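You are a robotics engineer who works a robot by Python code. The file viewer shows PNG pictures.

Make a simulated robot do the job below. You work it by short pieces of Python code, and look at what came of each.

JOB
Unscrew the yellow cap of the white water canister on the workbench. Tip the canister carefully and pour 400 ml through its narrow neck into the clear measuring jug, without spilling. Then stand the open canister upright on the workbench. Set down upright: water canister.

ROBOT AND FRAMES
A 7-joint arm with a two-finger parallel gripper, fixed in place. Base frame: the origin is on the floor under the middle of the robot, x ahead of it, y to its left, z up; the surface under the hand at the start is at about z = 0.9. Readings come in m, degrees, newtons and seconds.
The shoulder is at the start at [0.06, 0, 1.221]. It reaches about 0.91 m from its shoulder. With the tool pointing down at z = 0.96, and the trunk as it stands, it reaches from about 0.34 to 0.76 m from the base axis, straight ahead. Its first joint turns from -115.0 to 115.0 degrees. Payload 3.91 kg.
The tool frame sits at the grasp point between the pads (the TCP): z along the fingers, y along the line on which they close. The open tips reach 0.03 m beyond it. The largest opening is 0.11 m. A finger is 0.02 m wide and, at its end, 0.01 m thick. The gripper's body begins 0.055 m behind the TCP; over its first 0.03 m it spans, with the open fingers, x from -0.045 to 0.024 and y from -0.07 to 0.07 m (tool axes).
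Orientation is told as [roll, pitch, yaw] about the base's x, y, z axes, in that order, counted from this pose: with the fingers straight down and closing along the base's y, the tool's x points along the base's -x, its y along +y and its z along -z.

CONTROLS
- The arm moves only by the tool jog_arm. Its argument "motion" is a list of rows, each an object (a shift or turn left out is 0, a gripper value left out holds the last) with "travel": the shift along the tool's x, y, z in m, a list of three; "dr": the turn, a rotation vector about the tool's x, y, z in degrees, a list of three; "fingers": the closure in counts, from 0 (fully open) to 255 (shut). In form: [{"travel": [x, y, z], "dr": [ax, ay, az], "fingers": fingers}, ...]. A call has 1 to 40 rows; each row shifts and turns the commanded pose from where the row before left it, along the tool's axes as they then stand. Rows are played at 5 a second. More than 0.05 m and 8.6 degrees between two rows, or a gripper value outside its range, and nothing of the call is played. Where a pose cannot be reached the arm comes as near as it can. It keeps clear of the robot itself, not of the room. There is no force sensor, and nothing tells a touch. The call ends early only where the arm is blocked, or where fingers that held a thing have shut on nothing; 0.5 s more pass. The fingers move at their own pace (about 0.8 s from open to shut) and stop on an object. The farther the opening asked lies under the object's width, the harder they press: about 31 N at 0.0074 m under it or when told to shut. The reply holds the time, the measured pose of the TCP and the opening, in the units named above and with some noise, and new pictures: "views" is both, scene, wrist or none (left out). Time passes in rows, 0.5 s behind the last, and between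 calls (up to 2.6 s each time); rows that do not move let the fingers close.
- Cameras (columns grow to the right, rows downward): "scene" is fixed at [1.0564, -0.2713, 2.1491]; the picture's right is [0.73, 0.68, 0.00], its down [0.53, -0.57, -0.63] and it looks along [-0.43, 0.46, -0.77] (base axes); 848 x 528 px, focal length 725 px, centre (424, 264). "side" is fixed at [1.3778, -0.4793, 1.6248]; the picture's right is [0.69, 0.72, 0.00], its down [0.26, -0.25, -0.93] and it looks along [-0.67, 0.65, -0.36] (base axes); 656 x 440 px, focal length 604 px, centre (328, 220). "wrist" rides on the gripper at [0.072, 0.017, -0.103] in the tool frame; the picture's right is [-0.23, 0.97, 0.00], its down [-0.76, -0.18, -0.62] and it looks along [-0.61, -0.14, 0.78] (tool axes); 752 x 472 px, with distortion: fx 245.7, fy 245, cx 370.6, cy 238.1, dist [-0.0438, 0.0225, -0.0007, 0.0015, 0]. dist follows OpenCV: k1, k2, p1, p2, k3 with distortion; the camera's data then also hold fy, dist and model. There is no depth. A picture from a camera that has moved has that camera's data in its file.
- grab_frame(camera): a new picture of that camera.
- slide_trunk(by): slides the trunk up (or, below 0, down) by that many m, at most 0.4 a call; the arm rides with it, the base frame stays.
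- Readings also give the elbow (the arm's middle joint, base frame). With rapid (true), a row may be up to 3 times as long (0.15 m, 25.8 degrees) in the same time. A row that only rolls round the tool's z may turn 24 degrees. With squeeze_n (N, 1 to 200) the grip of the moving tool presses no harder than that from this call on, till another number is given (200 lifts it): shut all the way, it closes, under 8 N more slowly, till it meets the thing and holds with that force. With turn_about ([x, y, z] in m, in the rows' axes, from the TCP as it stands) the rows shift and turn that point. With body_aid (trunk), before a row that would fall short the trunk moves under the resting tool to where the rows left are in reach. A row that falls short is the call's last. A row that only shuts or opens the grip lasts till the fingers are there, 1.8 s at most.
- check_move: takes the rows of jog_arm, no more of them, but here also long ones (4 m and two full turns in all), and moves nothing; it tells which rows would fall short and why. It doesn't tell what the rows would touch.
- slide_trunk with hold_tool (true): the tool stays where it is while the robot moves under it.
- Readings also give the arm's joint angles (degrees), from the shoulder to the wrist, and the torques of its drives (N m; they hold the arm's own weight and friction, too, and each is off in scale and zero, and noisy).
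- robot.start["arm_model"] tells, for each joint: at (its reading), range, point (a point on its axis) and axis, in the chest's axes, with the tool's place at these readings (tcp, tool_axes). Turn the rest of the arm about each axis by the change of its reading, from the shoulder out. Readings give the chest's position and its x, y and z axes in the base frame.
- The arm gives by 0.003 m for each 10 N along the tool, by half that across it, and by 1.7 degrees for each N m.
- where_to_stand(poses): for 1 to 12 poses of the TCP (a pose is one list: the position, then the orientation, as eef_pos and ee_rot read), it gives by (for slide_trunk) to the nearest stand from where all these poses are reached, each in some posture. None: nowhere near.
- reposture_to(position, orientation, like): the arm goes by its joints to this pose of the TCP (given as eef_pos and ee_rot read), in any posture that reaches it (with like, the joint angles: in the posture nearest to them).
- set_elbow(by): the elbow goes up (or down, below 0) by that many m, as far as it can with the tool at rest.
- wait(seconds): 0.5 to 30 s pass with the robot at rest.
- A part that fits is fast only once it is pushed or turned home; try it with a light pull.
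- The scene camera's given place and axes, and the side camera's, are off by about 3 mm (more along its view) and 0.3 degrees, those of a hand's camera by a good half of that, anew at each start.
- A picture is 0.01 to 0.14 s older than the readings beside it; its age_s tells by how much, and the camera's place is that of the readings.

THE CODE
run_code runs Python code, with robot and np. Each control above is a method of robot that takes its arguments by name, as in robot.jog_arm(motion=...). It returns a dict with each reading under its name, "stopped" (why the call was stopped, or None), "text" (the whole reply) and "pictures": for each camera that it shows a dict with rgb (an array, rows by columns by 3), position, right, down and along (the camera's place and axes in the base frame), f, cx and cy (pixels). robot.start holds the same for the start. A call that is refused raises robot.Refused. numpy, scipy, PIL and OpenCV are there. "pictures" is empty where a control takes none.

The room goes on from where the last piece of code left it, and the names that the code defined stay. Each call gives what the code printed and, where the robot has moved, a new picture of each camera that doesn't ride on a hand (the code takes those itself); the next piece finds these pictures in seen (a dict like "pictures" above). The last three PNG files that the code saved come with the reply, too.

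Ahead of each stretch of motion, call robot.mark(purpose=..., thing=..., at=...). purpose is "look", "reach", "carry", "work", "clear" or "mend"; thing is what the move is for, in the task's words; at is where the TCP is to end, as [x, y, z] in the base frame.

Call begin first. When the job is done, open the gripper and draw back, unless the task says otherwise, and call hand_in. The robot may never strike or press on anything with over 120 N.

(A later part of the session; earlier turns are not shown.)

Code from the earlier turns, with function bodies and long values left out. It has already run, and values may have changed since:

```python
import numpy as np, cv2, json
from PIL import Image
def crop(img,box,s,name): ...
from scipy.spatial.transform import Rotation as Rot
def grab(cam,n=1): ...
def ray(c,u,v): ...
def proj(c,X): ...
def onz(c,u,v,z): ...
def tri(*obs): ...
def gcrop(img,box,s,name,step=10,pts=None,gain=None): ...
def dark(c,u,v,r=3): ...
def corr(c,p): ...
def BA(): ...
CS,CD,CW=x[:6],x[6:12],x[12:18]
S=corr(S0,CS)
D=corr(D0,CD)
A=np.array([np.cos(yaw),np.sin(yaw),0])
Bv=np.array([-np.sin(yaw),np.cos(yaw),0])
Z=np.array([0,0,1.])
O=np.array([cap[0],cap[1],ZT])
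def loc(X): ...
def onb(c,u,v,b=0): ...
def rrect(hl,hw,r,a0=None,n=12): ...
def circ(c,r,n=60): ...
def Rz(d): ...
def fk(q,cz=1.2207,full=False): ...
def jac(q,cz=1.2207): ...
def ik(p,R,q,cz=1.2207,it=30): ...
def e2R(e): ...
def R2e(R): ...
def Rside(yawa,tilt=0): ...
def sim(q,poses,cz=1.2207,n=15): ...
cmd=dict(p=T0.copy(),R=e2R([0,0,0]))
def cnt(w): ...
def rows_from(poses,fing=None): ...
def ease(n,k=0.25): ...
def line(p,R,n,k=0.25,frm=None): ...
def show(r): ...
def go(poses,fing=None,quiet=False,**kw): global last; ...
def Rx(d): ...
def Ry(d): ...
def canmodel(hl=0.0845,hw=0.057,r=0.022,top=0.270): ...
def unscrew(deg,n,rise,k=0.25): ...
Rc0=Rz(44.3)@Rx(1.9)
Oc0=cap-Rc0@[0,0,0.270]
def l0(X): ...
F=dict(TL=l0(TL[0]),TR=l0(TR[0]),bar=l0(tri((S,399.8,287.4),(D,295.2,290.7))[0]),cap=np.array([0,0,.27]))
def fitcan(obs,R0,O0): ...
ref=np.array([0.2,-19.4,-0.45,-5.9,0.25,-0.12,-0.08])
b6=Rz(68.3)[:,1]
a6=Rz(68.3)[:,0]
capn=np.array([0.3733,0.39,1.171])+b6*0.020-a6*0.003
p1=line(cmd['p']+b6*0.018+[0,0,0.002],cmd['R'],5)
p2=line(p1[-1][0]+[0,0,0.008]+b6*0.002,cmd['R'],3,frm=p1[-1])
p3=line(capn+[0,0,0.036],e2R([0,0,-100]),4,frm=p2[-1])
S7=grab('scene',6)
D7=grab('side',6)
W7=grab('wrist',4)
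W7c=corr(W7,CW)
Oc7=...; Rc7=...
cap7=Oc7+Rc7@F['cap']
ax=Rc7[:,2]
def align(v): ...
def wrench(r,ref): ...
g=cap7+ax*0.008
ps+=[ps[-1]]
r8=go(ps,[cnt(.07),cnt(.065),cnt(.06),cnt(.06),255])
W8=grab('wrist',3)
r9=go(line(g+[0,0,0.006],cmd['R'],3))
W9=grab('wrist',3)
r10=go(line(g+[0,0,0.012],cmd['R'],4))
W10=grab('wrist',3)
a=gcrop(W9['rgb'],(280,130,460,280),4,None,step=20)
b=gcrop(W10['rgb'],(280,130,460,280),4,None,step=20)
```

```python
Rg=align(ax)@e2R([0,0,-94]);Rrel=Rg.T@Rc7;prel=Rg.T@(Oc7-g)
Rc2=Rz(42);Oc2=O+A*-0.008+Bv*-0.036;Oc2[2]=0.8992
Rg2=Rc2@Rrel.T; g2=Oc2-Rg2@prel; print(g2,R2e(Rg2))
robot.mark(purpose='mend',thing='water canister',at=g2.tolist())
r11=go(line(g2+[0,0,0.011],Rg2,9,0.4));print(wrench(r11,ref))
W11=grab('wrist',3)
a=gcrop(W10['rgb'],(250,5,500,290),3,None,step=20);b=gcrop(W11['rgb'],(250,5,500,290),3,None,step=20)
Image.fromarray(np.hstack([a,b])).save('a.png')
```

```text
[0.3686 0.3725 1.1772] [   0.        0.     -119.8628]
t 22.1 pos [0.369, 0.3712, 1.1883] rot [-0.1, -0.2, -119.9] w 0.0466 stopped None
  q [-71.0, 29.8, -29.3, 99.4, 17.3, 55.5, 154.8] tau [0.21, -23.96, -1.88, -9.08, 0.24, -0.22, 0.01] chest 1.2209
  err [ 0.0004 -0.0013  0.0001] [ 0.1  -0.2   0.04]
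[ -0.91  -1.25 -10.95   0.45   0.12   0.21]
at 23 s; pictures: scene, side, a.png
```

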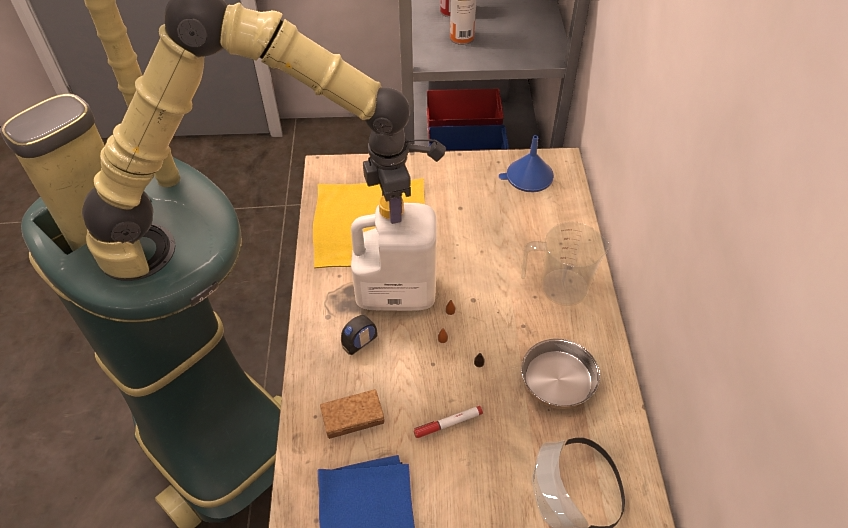

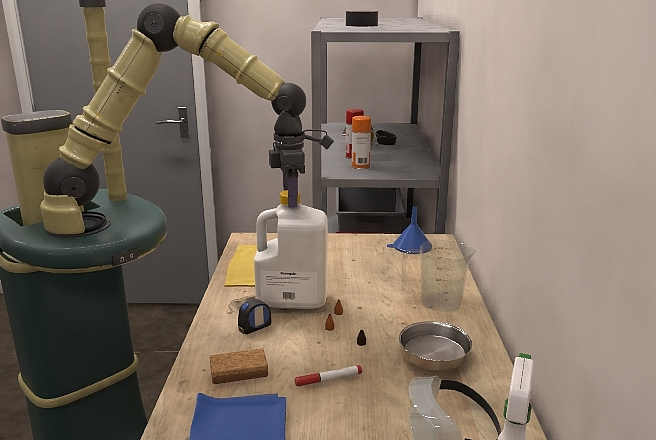

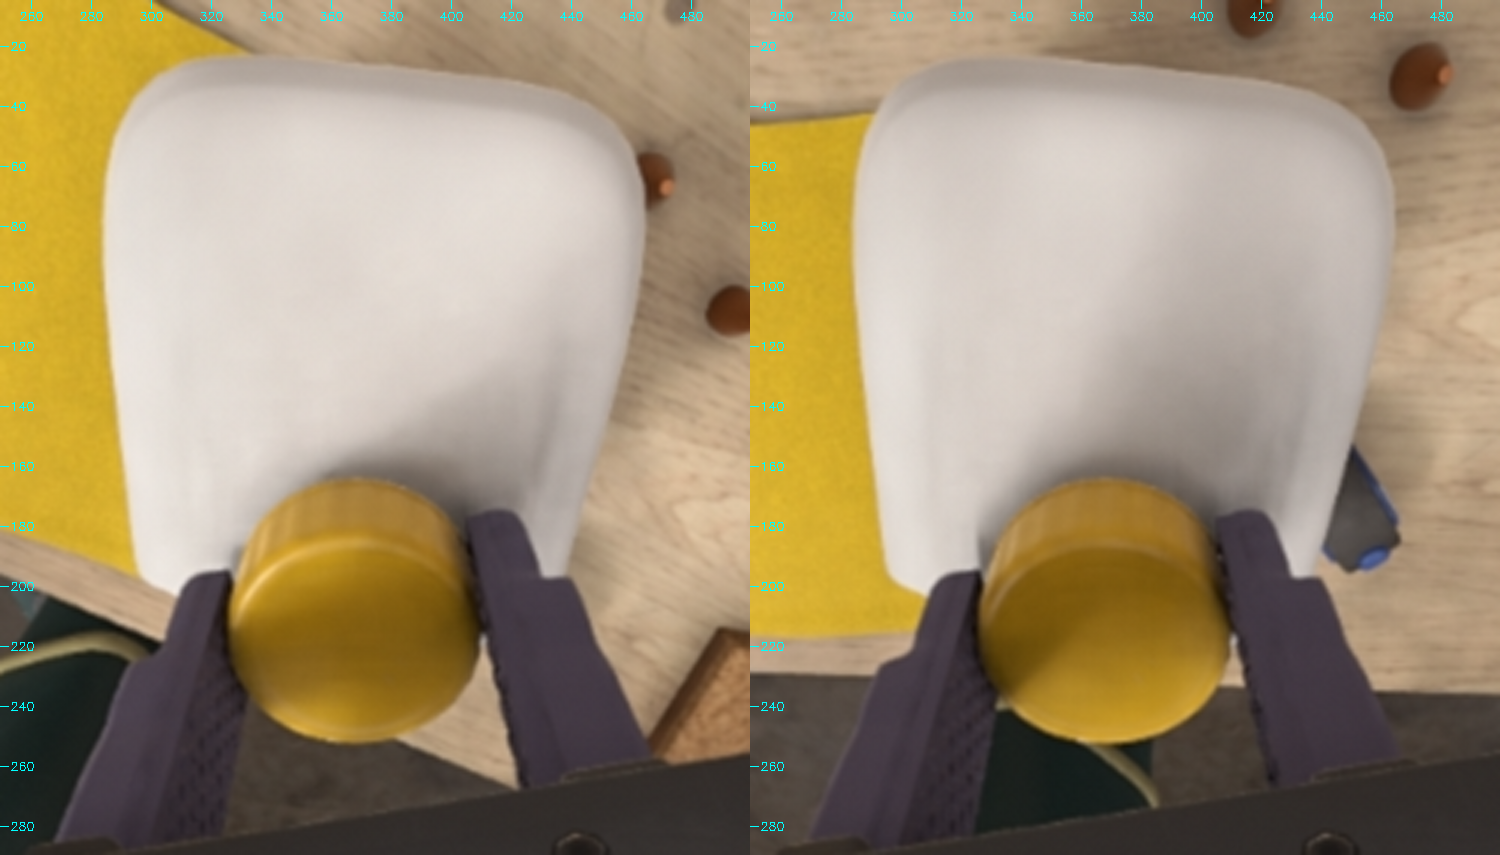

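```python
robot.mark(purpose='work',thing='yellow cap',at=g2.tolist())
r12=go(line(g2-[0,0,0.013],Rg2,10,0.2));print(wrench(r12,ref))
W12=grab('wrist',3)
ax=Z.copy()
r13=go(unscrew(9,5,0.0));print(wrench(r13,ref))
W13=grab('wrist',3)
a=gcrop(W12['rgb'],(250,5,500,290),3,None,step=20);b=gcrop(W13['rgb'],(250,5,500,290),3,None,step=20)
Image.fromarray(np.hstack([a,b])).save('a.png')
```

```text
t 24.6 pos [0.3699, 0.3736, 1.1763] rot [0.0, -0.1, -119.7] w 0.0466 stopped None
  q [-70.9, 31.0, -28.9, 99.9, 17.9, 53.7, 154.6] tau [1.51, -10.23, -0.27, -0.12, -0.14, 0.37, -0.09] chest 1.2222
  err [0.0013 0.0011 0.0121] [-0.   -0.1  -0.16]
[-1.71  2.28 18.84  0.42 -0.29  0.12]
t 25.8 pos [0.368, 0.3696, 1.1769] rot [0.2, 0.0, -112.2] w 0.0466 stopped None
  q [-69.6, 30.3, -27.0, 100.5, 16.4, 53.1, 148.0] tau [0.32, -11.58, 1.0, -1.99, 0.04, -0.64, -0.54] chest 1.2225
  err [-0.0006 -0.0029  0.0127] [-0.2  -0.    1.34]
[-1.77 -0.26 17.97 -0.35 -0.02 -0.49]
at 26 s; pictures: scene, side, a.png
```

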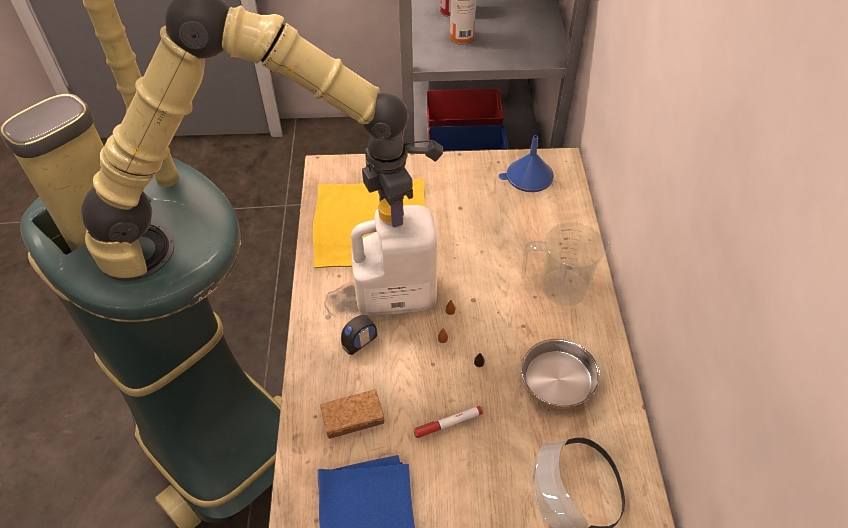

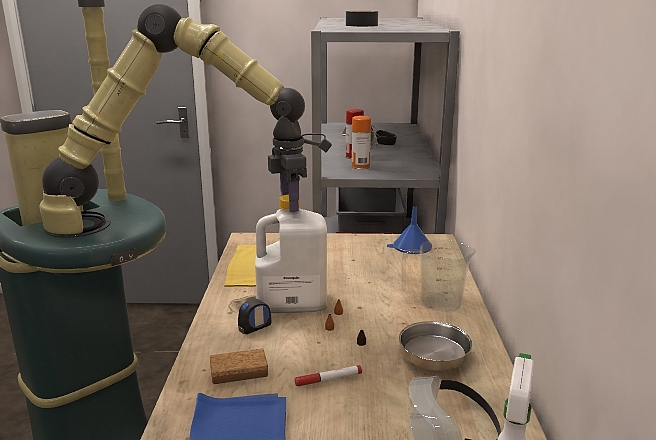

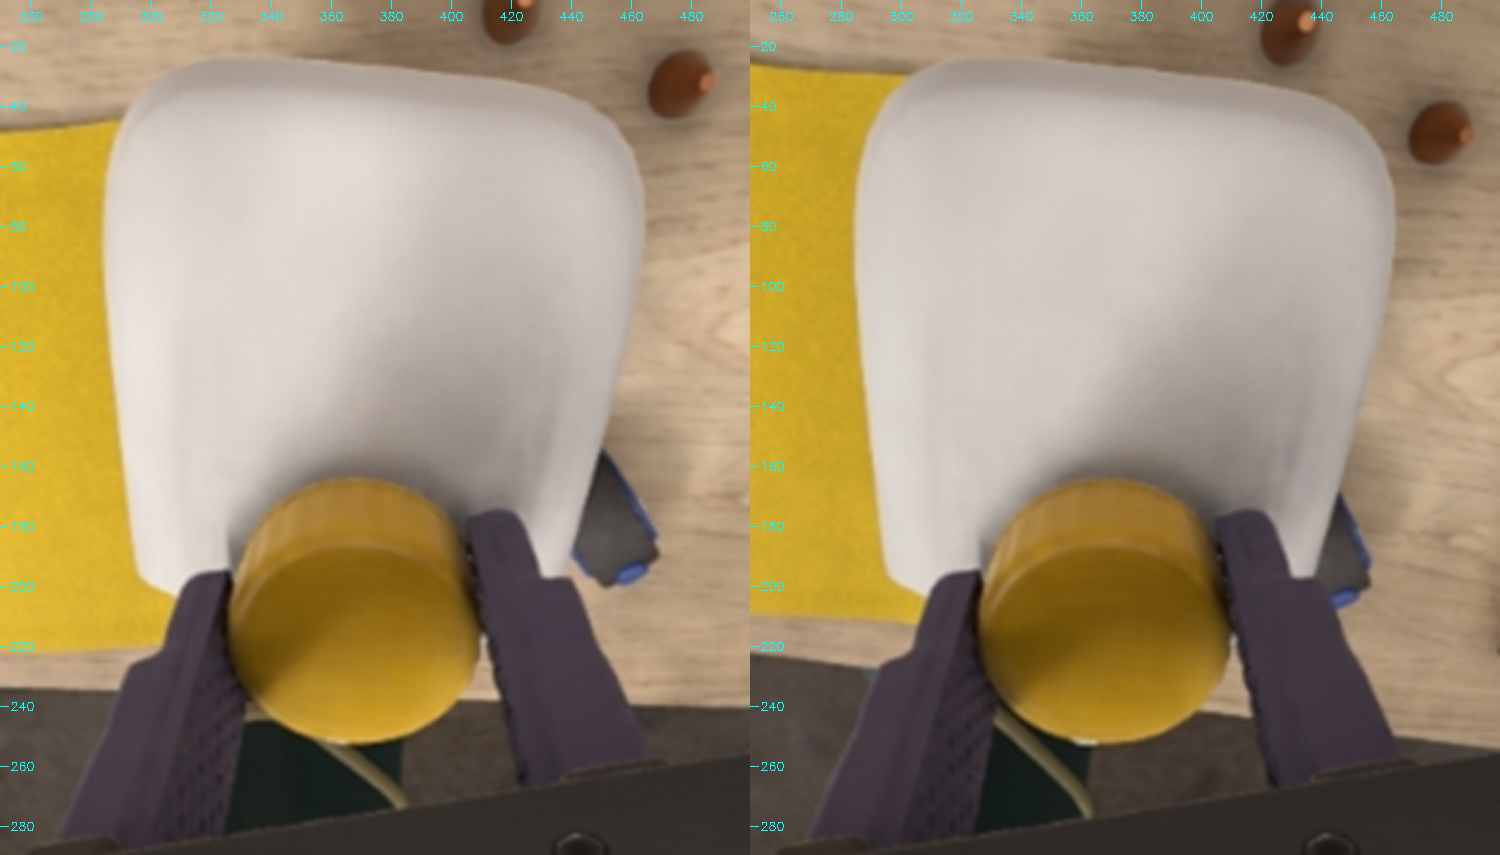

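```python
r14=go(line(cmd['p']-[0,0,0.008],cmd['R'],4,0.2));print(wrench(r14,ref))
W14=grab('wrist',3)
r15=go(unscrew(8,4,0.0));print(wrench(r15,ref))
W15=grab('wrist',3)
a=gcrop(W14['rgb'],(250,5,500,290),3,None,step=20);b=gcrop(W15['rgb'],(250,5,500,290),3,None,step=20)
Image.fromarray(np.hstack([a,b])).save('a.png')
```

```text
t 26.9 pos [0.3681, 0.3697, 1.177] rot [0.0, 0.2, -112.0] w 0.0466 stopped None
  q [-69.3, 30.6, -26.8, 100.2, 16.7, 53.1, 147.5] tau [0.09, -2.31, 2.57, 1.3, 0.13, -1.05, -0.51] chest 1.2217
  err [-0.0005 -0.0028  0.0208] [-0.    0.2   1.14]
[-5.77 -5.89 36.52  0.56 -0.49 -0.41]
t 28.0 pos [0.368, 0.3697, 1.1771] rot [0.1, 0.2, -104.4] w 0.0466 stopped None
  q [-67.9, 30.2, -24.8, 100.3, 15.5, 52.8, 141.0] tau [0.48, -3.26, 2.53, 1.72, 0.05, -0.97, -0.64] chest 1.2216
  err [-0.0006 -0.0028  0.0209] [-0.1   0.2   1.54]
[-4.37 -2.64 35.7  -0.33 -0.51 -0.69]
at 28 s; pictures: scene, side, a.png
```

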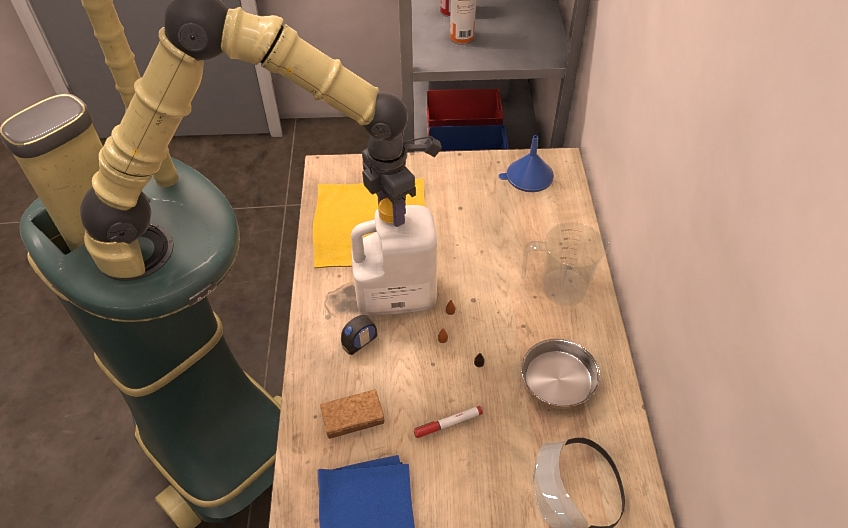

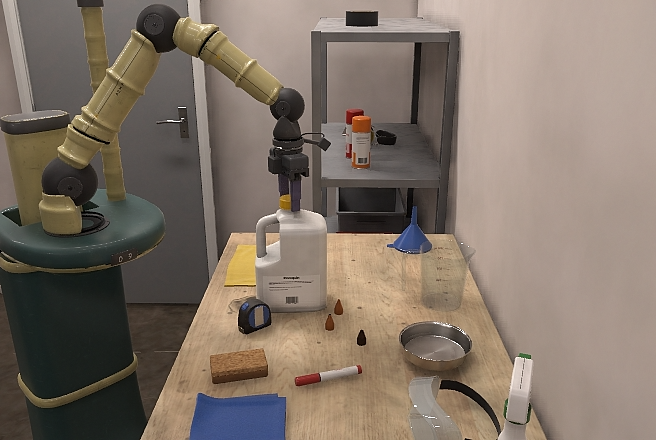

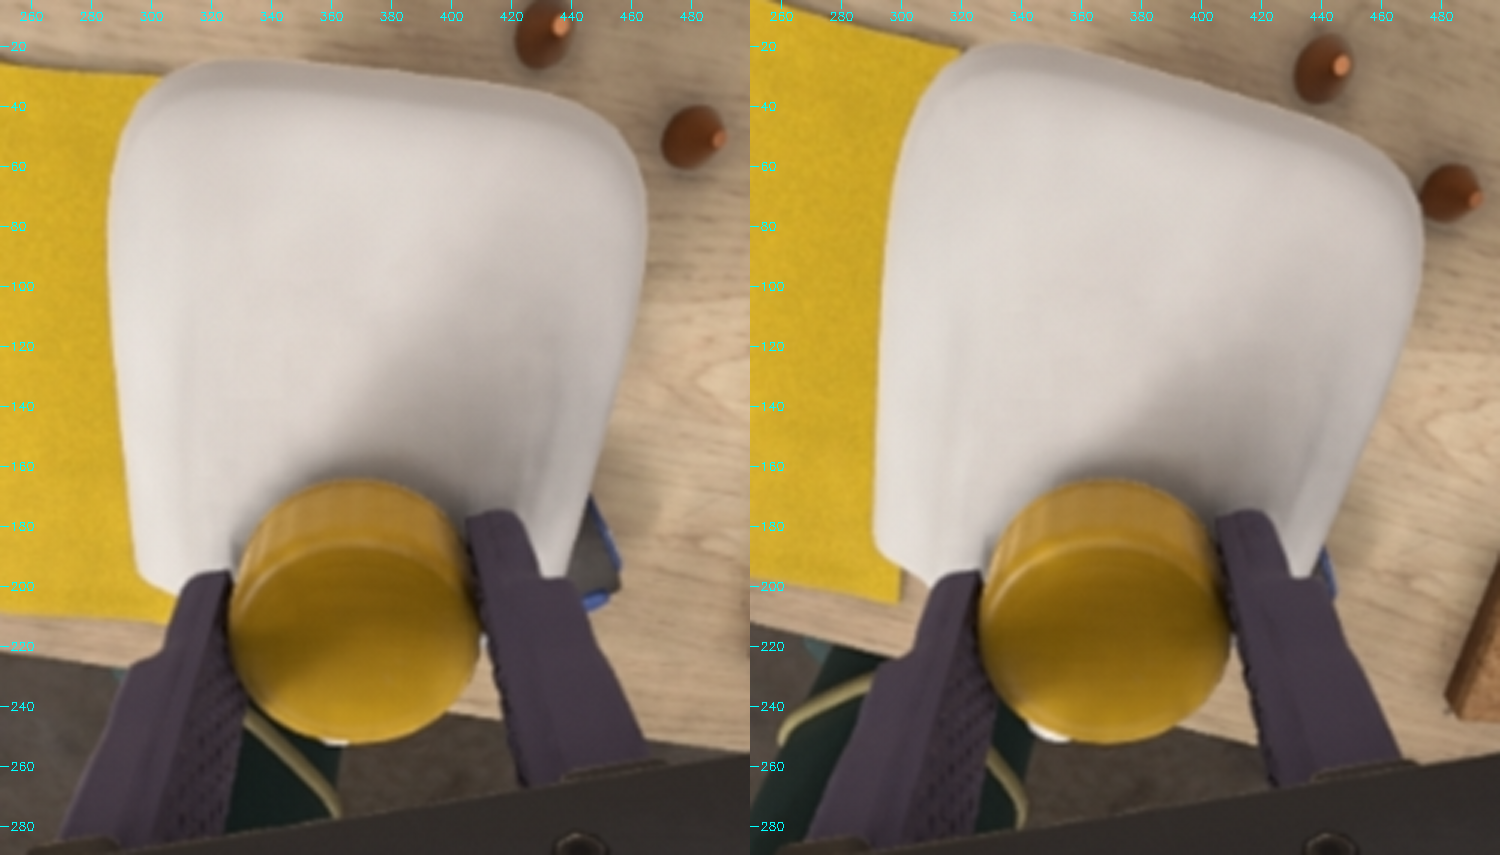

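```python
ps=unscrew(50,6,0.0004);ps=[(p+np.array([-0.0004,-0.002,0])*(i+1)/6,R) for i,(p,R) in enumerate(ps)]
r16=go(ps);print(wrench(r16,ref));print(r16['text'])
W16=grab('wrist',3)
a=gcrop(W15['rgb'],(250,5,500,290),3,None,step=20);b=gcrop(W16['rgb'],(250,5,500,290),3,None,step=20)
Image.fromarray(np.hstack([a,b])).save('a.png')
```

```text
t 29.5 pos [0.3678, 0.3698, 1.1784] rot [0.6, 0.4, -53.0] w 0.0466 stopped None
  q [-58.4, 28.3, -11.4, 100.7, 7.3, 51.2, 96.8] tau [0.89, -1.94, 0.81, 3.44, -0.35, -0.24, -0.23] chest 1.2219
  err [-0.0004 -0.0007  0.0218] [-0.6   0.4   0.14]
[-2.17 -0.11 36.37  0.01 -0.23 -0.36]
t: 29.5
eef_pos: [0.3678, 0.3698, 1.1784]
ee_rot: [0.6, 0.4, -53.0]
width: 0.0466
joint angles: [-58.4, 28.3, -11.4, 100.7, 7.3, 51.2, 96.8]
joint torques: [0.89, -1.94, 0.81, 3.44, -0.35, -0.24, -0.23]
elbow: [0.1779, 0.1793, 1.5452]
joints allow a turn about the tool's z of: [120.0, -330.0]
trunk travel left (down, up): [-0.806, 0.184]
chest position: [-0.0012, 0.0001, 1.2219]
chest axes: [[1.0, 0.0002, 0.0015], [-0.0002, 1.0, 0.0013], [-0.0015, -0.0013, 1.0]]
at 29 s; pictures: scene, side, a.png
```

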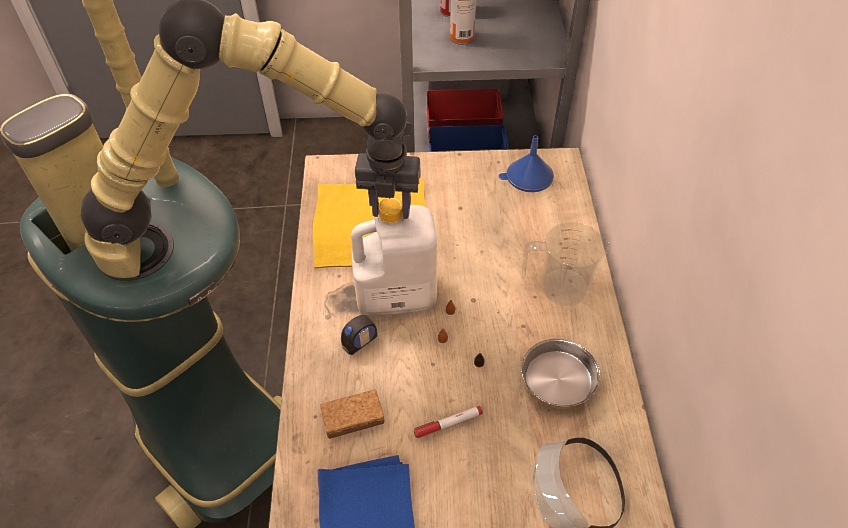

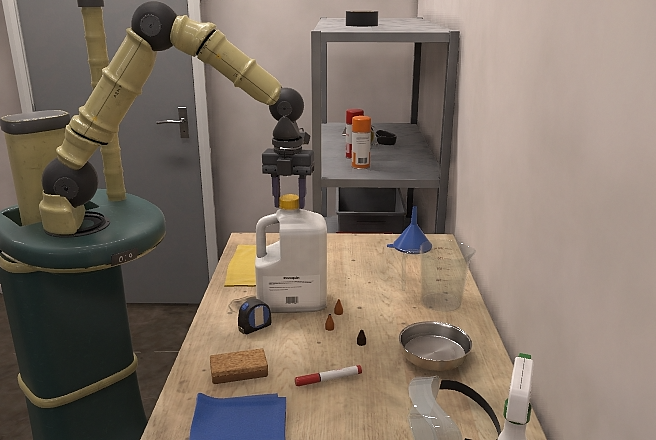

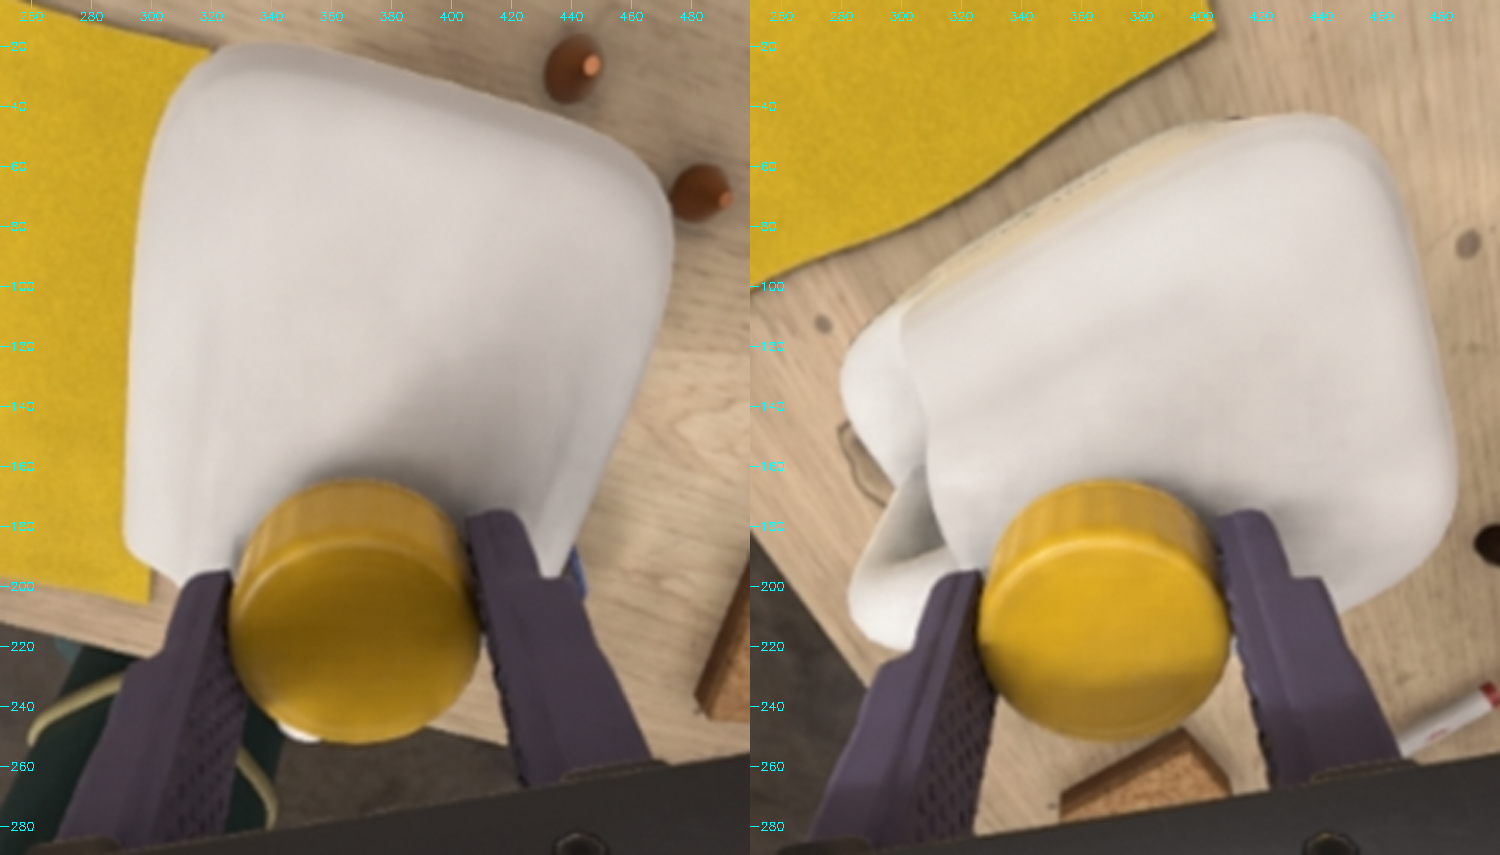

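```python
def roll_rows(p,R,steps):
    out=[]
    for d in steps:
        R=R@Rz(d);out.append((p.copy(),R))
    return out
_rf=rows_from
def rows_from(poses,fing=None):
    rows=_rf(poses,fing)
    for r in rows:
        r['travel']=[round(v,6)+0.0 for v in r['travel']];r['dr']=[round(v,4)+0.0 for v in r['dr']]
    return rows
ps=unscrew(40,5,0.012,0)
ps+=roll_rows(*ps[-1],[-13,-18]+[-20]*10+[-13,-6])
print(robot.check_move(motion=rows_from(ps))['text'])
r17=go(ps);print(wrench(r17,ref));print(r17['text'])
W17=grab('wrist',3);D17=grab('side',4)
a=gcrop(W17['rgb'],(250,5,500,290),3,None,step=20);b=gcrop(D17['rgb'],(255,165,335,260),9,None)
Image.fromarray(np.hstack([a,b])).save('a.png')
```

```text
every row is in reach
t 33.5 pos [0.3682, 0.3709, 1.1803] rot [0.5, 0.3, -123.5] w 0.0469 stopped None
  q [-11.1, 41.2, 60.6, 100.5, -40.9, 63.1, -150.8] tau [0.71, -13.23, 3.64, -1.99, 0.23, -0.41, -0.12] chest 1.2211
  err [-0.      0.0004  0.0117] [-0.5   0.3   0.64]
[ 4.13  8.4   7.86 -3.57 -2.26 -1.81]
t: 33.5
eef_pos: [0.3682, 0.3709, 1.1803]
ee_rot: [0.5, 0.3, -123.5]
width: 0.0469
joint angles: [-11.1, 41.2, 60.6, 100.5, -40.9, 63.1, -150.8]
joint torques: [0.71, -13.23, 3.64, -1.99, 0.23, -0.41, -0.12]
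elbow: [0.3164, 0.0849, 1.5016]
joints allow a turn about the tool's z of: [360.0, -40.0]
trunk travel left (down, up): [-0.806, 0.184]
chest position: [-0.0011, 0.0001, 1.2211]
chest axes: [[1.0, 0.0002, 0.0005], [-0.0002, 1.0, 0.0007], [-0.0005, -0.0007, 1.0]]
at 34 s; pictures: scene, side, a.png
```

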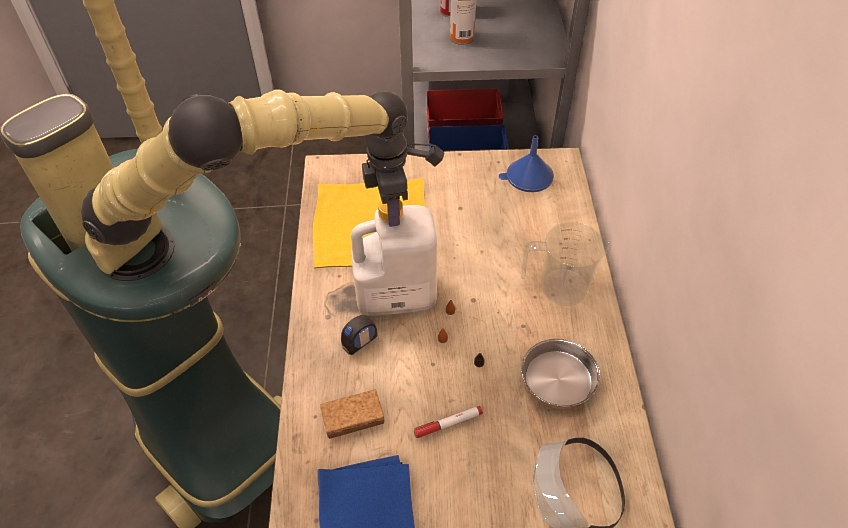

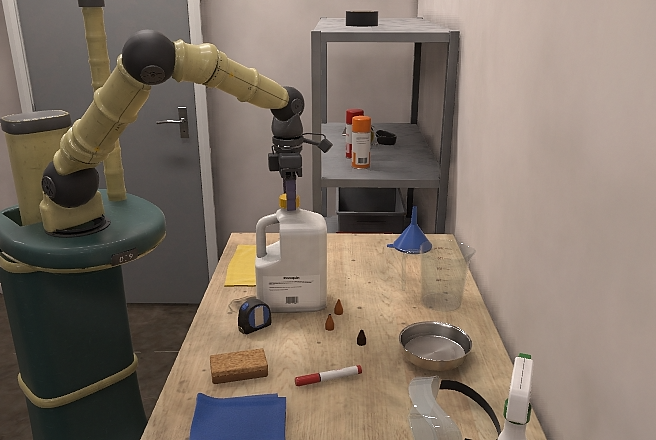

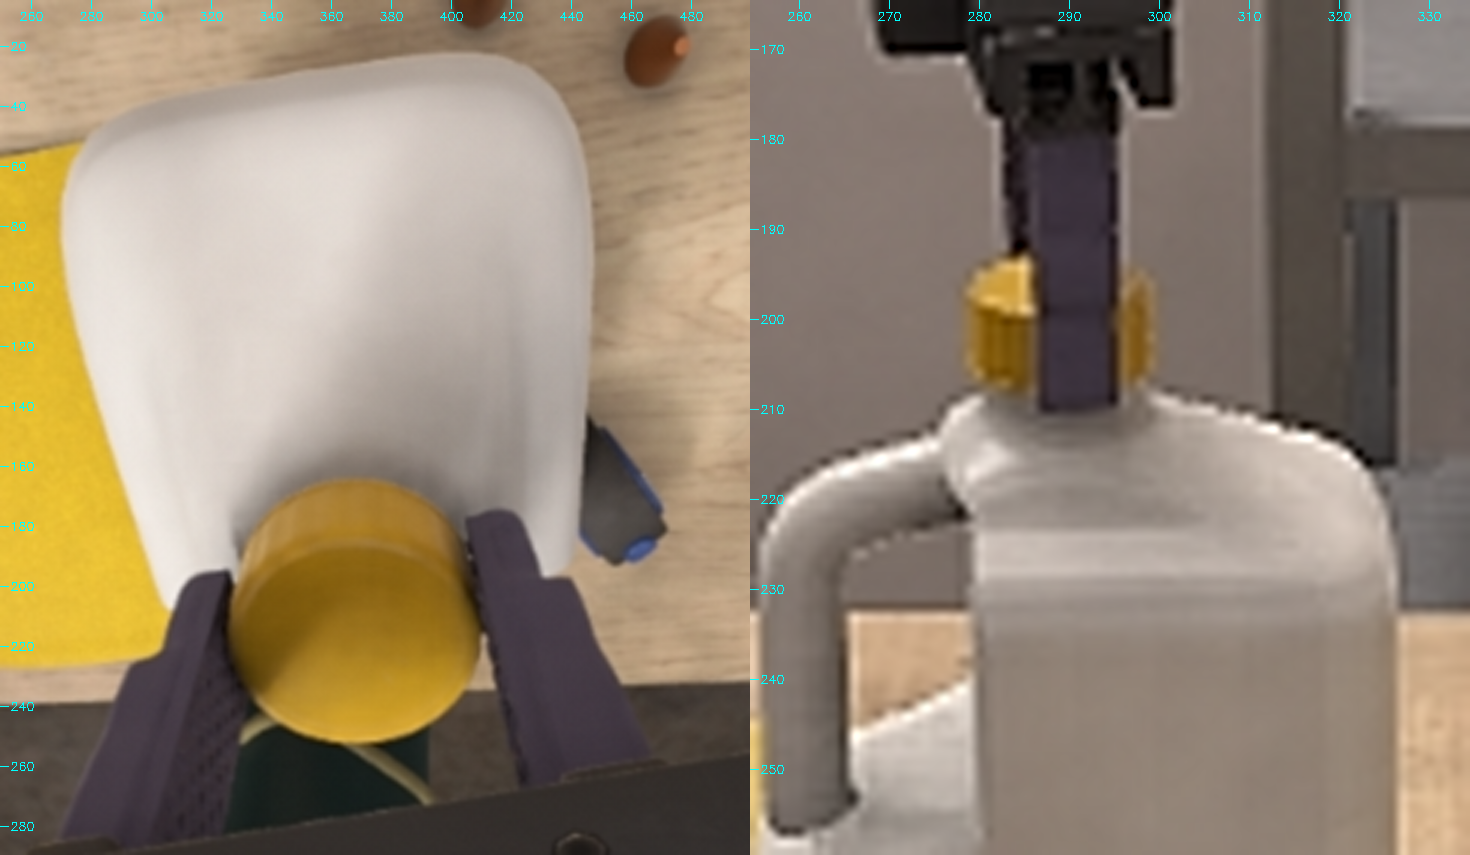

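```python
ps=unscrew(24,5,0.009,0.2)
ps+=line(ps[-1][0]+[0,0,0.0055],ps[-1][1],4,frm=ps[-1])
r18=go(ps);print(wrench(r18,np.array(r17['joint torques'])))
W18=grab('wrist',3);D18=grab('side',4)
a=gcrop(W18['rgb'],(250,5,500,290),3,None,step=20);b=gcrop(D18['rgb'],(255,165,335,260),9,None)
Image.fromarray(np.hstack([a,b])).save('a.png')
```

```text
t 35.6 pos [0.3693, 0.3694, 1.1866] rot [-0.1, 0.2, -98.9] w 0.0465 stopped None
  q [-5.5, 49.0, 74.2, 100.2, -50.0, 71.2, -168.1] tau [0.44, -19.7, 7.91, -4.63, 0.31, -0.13, -0.11] chest 1.2211
  err [ 0.0011 -0.0011  0.0035] [0.1  0.2  0.04]
[  2.46   1.86 -17.1    0.02   0.6    0.11]
at 36 s; pictures: scene, side, a.png
```

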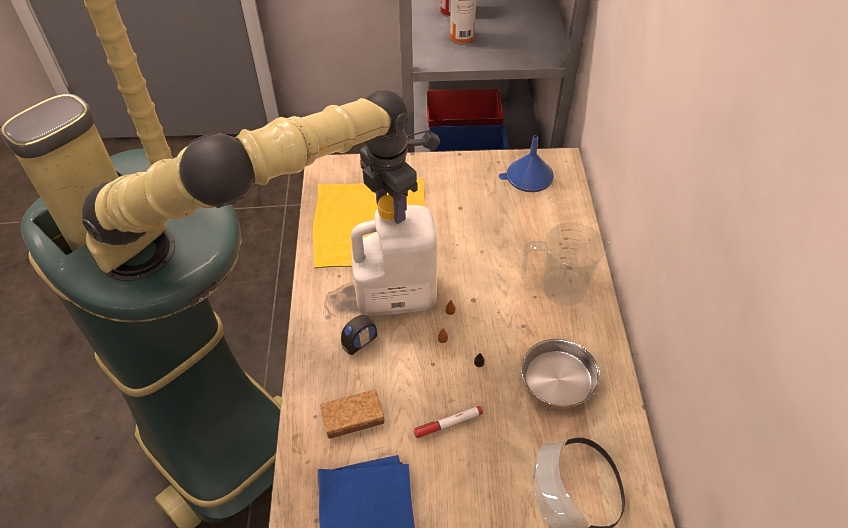

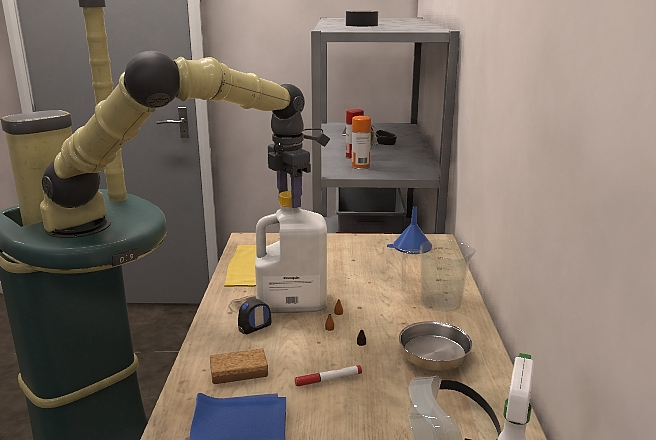

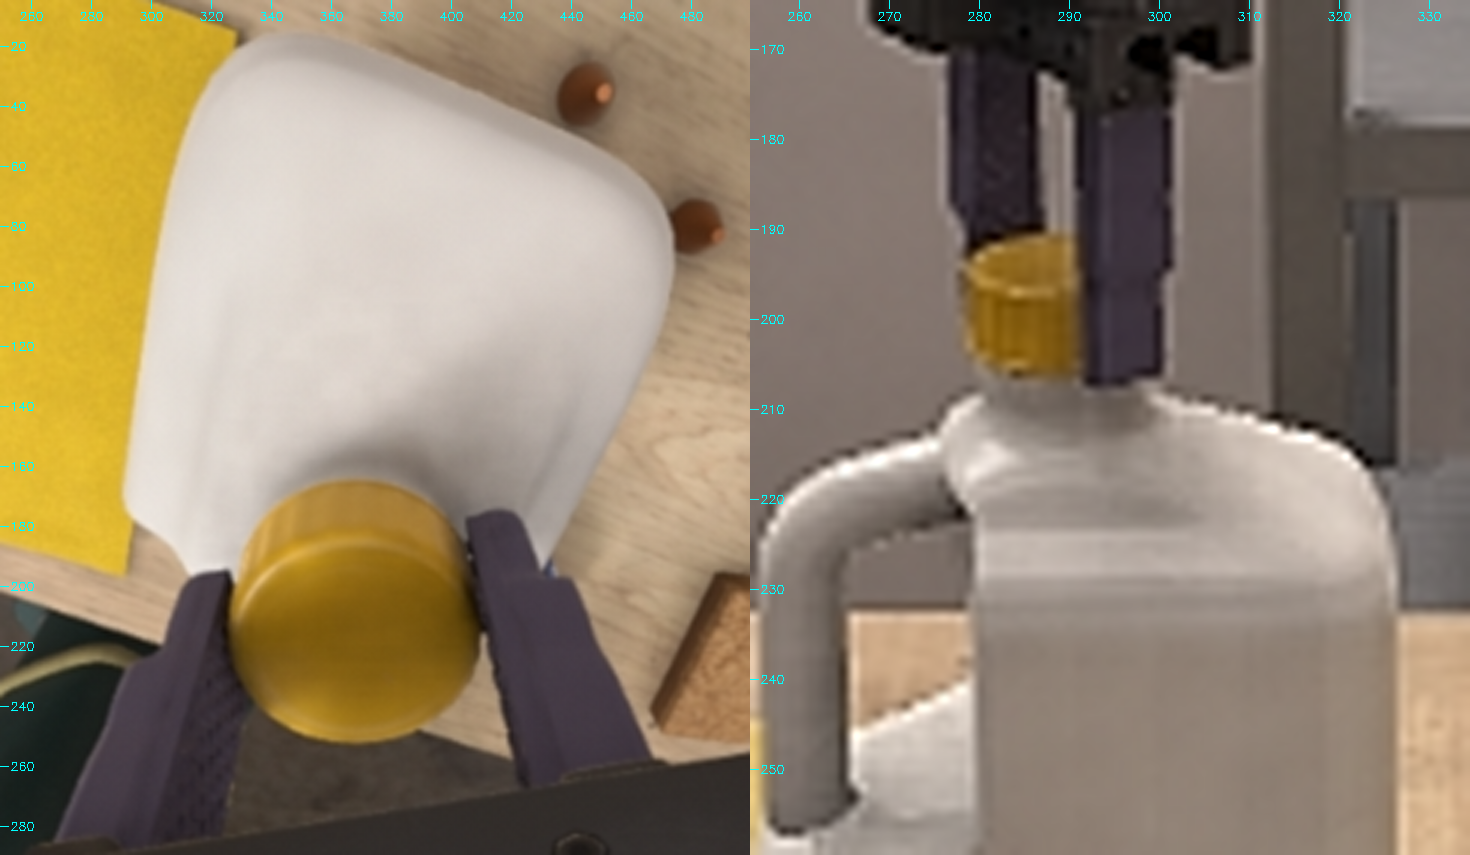

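```python
from scipy.interpolate import make_interp_spline, BSpline
def bez(ctrl,s):
    ctrl=np.array(ctrl,float);k=min(3,len(ctrl)-1);t=np.r_[[0]*k,np.linspace(0,1,len(ctrl)-k+1),[1]*k]
    u=np.linspace(0,1,400);P=BSpline(t,ctrl,k)(u);L=np.r_[0,np.cumsum(np.linalg.norm(np.diff(P,axis=0),axis=1))];L/=L[-1]
    return np.stack([np.interp(s,L,P[:,i]) for i in range(3)],1)
def simrows(ps,q,cz=1.2207,every=4):
    q=np.array(q,float)
    for i,(p,R) in enumerate(ps):
        q2,e=ik(p,R,q,cz);dq=np.abs(q2-q).max();q=q2
        if i%every==0 or i==len(ps)-1 or e>1e-3:
            Ps=fk(q,cz,True)[2];print(i,loc(p).round(3),q.round(),round(e,4),round(dq),'wrist',loc(Ps[5]).round(2),'cam',loc(p+R@[.09,.02,-.11]).round(2))
    return q
spot=np.array([0.503,0.25,0.9298])
p0=cmd['p'].copy();y0=R2e(cmd['R'])[2]%360
up=[(p0+[0,0,h],cmd['R']) for h in (0.004,0.011,0.021)]
n=20;Pp=bez([up[-1][0],p0+[0,0,0.05],[0.47,0.28,1.24],spot+[0,0,0.2],spot+[0,0,0.012]],ease(n,0.2))
ps=up+[(p,e2R([0,0,y0-152*s])) for p,s in zip(Pp,ease(n,0.1))]
q=simrows(ps,last['joint angles'])
print(robot.check_move(motion=rows_from(ps))['text'])
robot.mark(purpose='carry',thing='yellow cap',at=spot.tolist())
r19=go(ps)
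W19=grab('wrist',3);Image.fromarray(W19['rgb']).save('a.png')
S19=grab('scene',6);D19=grab('side',6)
gcrop(S19['rgb'],(335,180,470,325),7,'b.png')
gcrop(D19['rgb'],(240,180,355,325),7,'c.png');
```

```text
0 [-0.01  -0.037  0.288] [  -6.   49.   74.  100.  -50.   72. -168.] 0.0 0 wrist [-0.01 -0.04  0.49] cam [ 0.07 -0.    0.4 ]
4 [-0.009 -0.042  0.317] [  -5.   46.   74.   97.  -46.   74. -163.] 0.0 4 wrist [-0.01 -0.04  0.52] cam [ 0.08 -0.02  0.43]
8 [-0.004 -0.129  0.322] [   3.   42.   68.   96.  -41.   71. -144.] 0.0 5 wrist [-0.   -0.13  0.53] cam [ 0.08 -0.16  0.43]
12 [-0.001 -0.198  0.249] [   4.   45.   55.   98.  -42.   61. -119.] 0.0 7 wrist [-0.   -0.2   0.45] cam [ 0.06 -0.27  0.36]
16 [ 0.    -0.215  0.147] [ -3.  50.  40. 101. -44.  46. -86.] 0.0 8 wrist [ 0.   -0.21  0.35] cam [ 0.01 -0.31  0.26]
20 [ 0.    -0.218  0.056] [-12.  57.  26. 100. -42.  34. -54.] 0.0 7 wrist [ 0.   -0.22  0.26] cam [-0.05 -0.3   0.17]
22 [ 0.    -0.218  0.043] [-14.  58.  23.  99. -40.  31. -47.] 0.0 2 wrist [ 0.   -0.22  0.25] cam [-0.06 -0.29  0.15]
every row is in reach
t 41.3 pos [0.5031, 0.2498, 0.9409] rot [0.0, 0.0, 109.4] w 0.0465 stopped None
  q [-14.1, 57.8, 22.6, 99.2, -39.0, 31.1, -48.0] tau [0.07, -24.19, 4.32, -3.71, 0.28, -0.04, -0.04] chest 1.2213
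  err [ 0.0001 -0.0002 -0.0009] [ 0.    0.   -0.26]
at 41 s; pictures: scene, side, a.png, b.png, c.png
```

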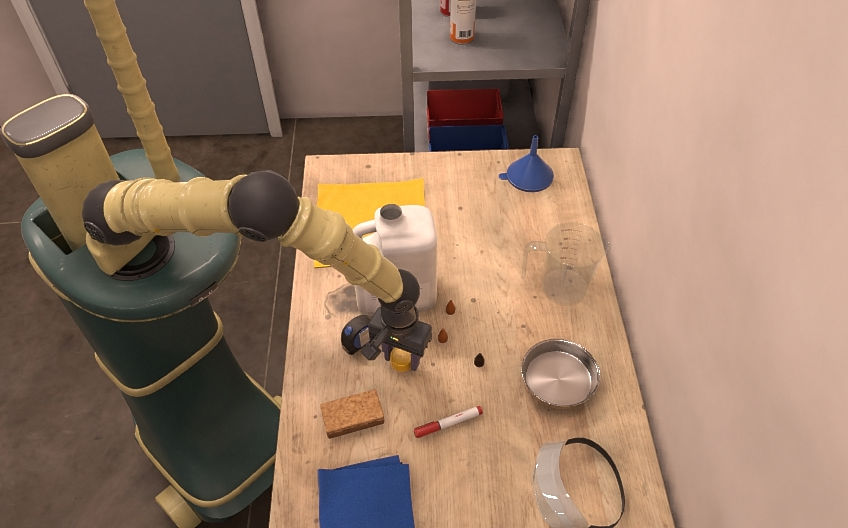

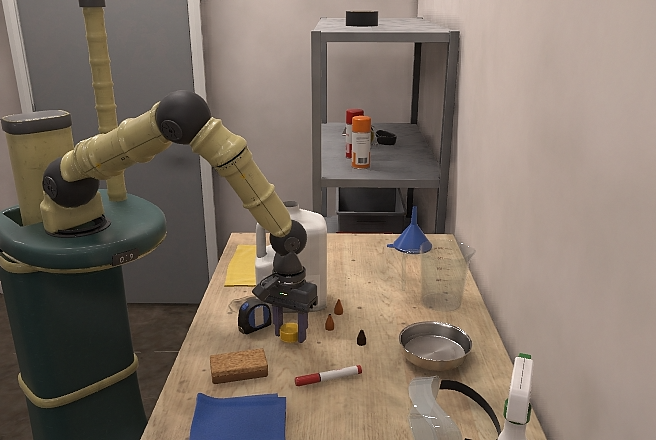

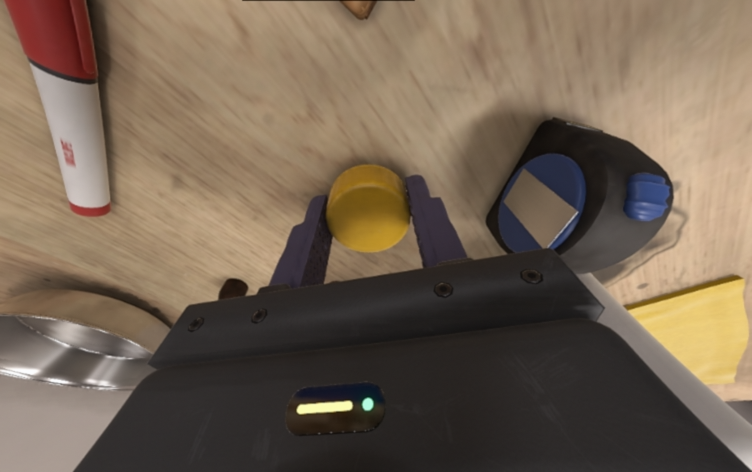

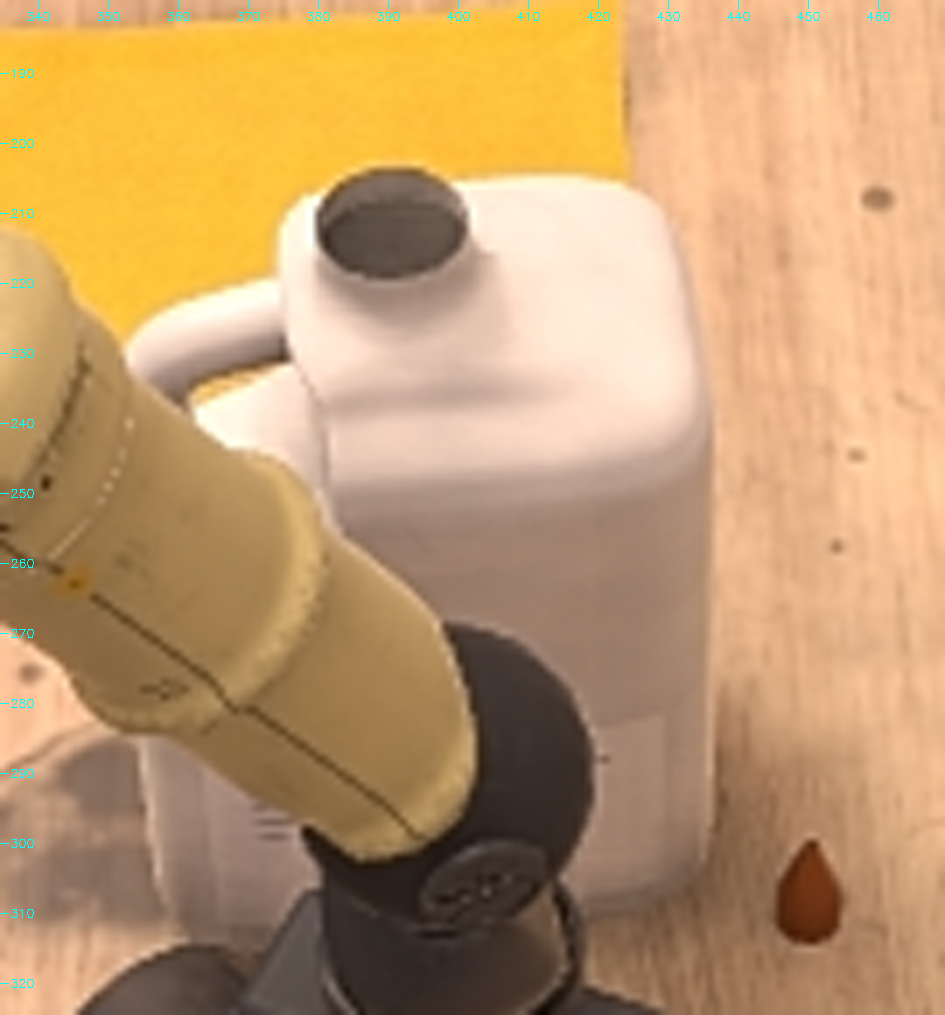

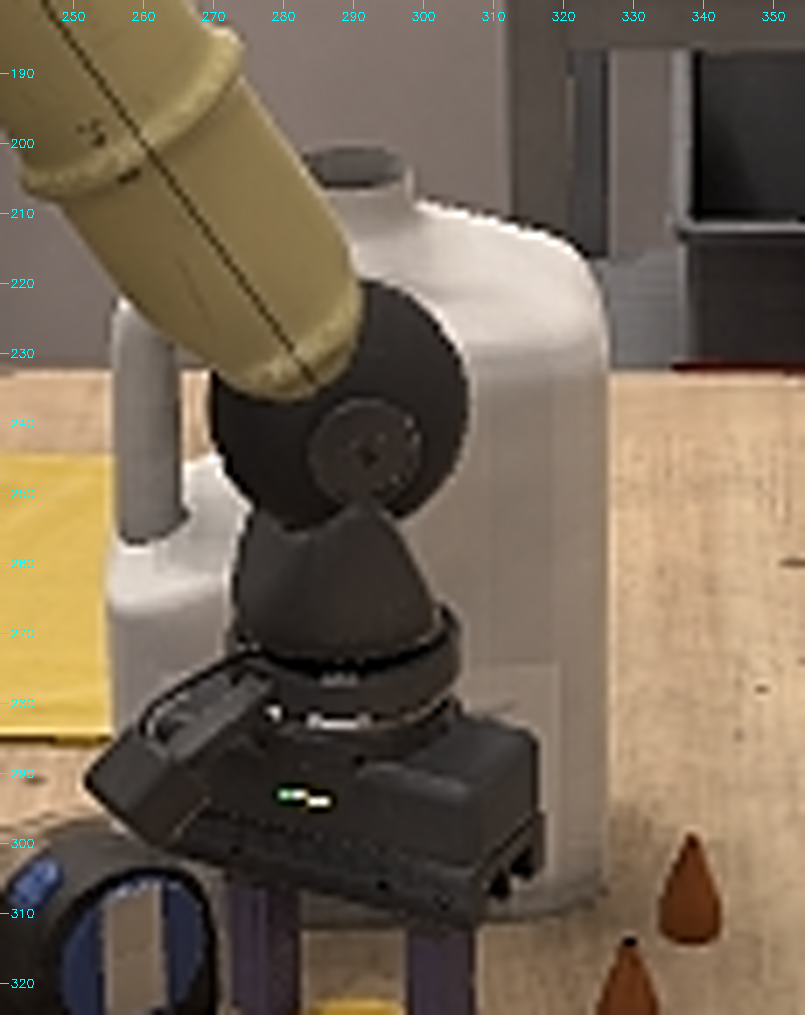

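```python
Oc=np.array([0.3682,0.3700,0.8992]);yawc=49.6;Rc=Rz(yawc)
o,d=ray(S,390.4,211.4);t=((Oc-o)[:2]@d[:2])/(d[:2]@d[:2]);print('mouth',o+t*d-Oc,'r',(401.4-379.5)/2/725.3*t)
M=Oc+canmodel(0.0842,0.056,0.025,0.255)@Rc.T
a=gcrop(D18['rgb'],(240,180,355,325),5,None,pts=proj(D,M));b=gcrop(S19['rgb'],(335,180,470,325),5,None,pts=proj(S,M))
Image.fromarray(np.hstack([a,b])).save('a.png')
a=gcrop(W16['rgb'],(250,5,500,290),3,None,step=20,pts=proj(corr(W16,CW),M));b=gcrop(W18['rgb'],(250,5,500,290),3,None,step=20,pts=proj(corr(W18,CW),M))
Image.fromarray(np.hstack([a,b])).save('b.png')
HZ=0.163
preh=Oc+Rc@[-0.0690,-0.100,HZ];Rh=Rside(yawc)
up=[(spot+[0,0,h],cmd['R']) for h in (0.008,0.024)]
n=21;Pp=bez([up[-1][0],spot+[0,0,0.13],preh+Rc@[0,-0.07,0.01],preh],ease(n,0.2))
rv=Rot.from_matrix(cmd['R'].T@Rh).as_rotvec();print(np.degrees(rv))
ps_pre=up+[(p,cmd['R']@Rot.from_rotvec(rv*s).as_matrix()) for p,s in zip(Pp,ease(n,0.13))]
q=simrows(ps_pre,last['joint angles'],every=2)
```

```text
mouth [-0.0007 -0.0008  0.256 ] r 0.02068426787975596
[-110.1163   29.9827  110.1163]
0 [ 0.    -0.218  0.039] [-14.  58.  22.  99. -39.  31. -48.] 0.0 0 wrist [ 0.   -0.22  0.24] cam [-0.06 -0.29  0.15]
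2 [ 0.    -0.218  0.057] [-13.  57.  24.  99. -37.  34. -48.] 0.0 2 wrist [ 0.   -0.22  0.26] cam [-0.06 -0.29  0.17]
4 [ 0.    -0.218  0.067] [-13.  59.  26.  91. -30.  48. -47.] 0.0 9 wrist [ 0.04 -0.23  0.27] cam [-0.05 -0.28  0.18]
6 [-0.002 -0.217  0.088] [-14.  62.  26.  80. -21.  66. -43.] 0.0 9 wrist [ 0.07 -0.25  0.28] cam [-0.04 -0.28  0.21]
8 [-0.007 -0.216  0.109] [-15.  66.  24.  70. -13.  82. -36.] 0.0 8 wrist [ 0.1  -0.27  0.28] cam [-0.03 -0.28  0.24]
10 [-0.015 -0.214  0.13 ] [-14.  69.  23.  63.  -6.  95. -27.] 0.0 6 wrist [ 0.11 -0.3   0.27] cam [-0.02 -0.28  0.26]
12 [-0.028 -0.209  0.148] [-13.  70.  22.  61.   3. 103. -16.] 0.0 6 wrist [ 0.1  -0.33  0.26] cam [-0.02 -0.28  0.27]
14 [-0.043 -0.199  0.16 ] [-10.  70.  21.  65.  13. 106.  -4.] 0.0 6 wrist [ 0.08 -0.35  0.24] cam [-0.03 -0.27  0.28]
16 [-0.058 -0.184  0.166] [ -7.  70.  19.  73.  23. 104.   6.] 0.0 5 wrist [ 0.04 -0.36  0.21] cam [-0.03 -0.27  0.28]
18 [-0.067 -0.163  0.166] [-5. 69. 18. 82. 33. 99. 15.] 0.0 5 wrist [ 0.   -0.36  0.19] cam [-0.04 -0.26  0.27]
20 [-0.07  -0.148  0.164] [-3. 68. 16. 91. 43. 94. 22.] 0.0 5 wrist [-0.04 -0.35  0.17] cam [-0.04 -0.25  0.26]
22 [-0.071 -0.143  0.164] [-3. 68. 16. 94. 47. 92. 24.] 0.0 1 wrist [-0.05 -0.35  0.16] cam [-0.04 -0.25  0.25]
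at 41 s; pictures: a.png, b.png
```

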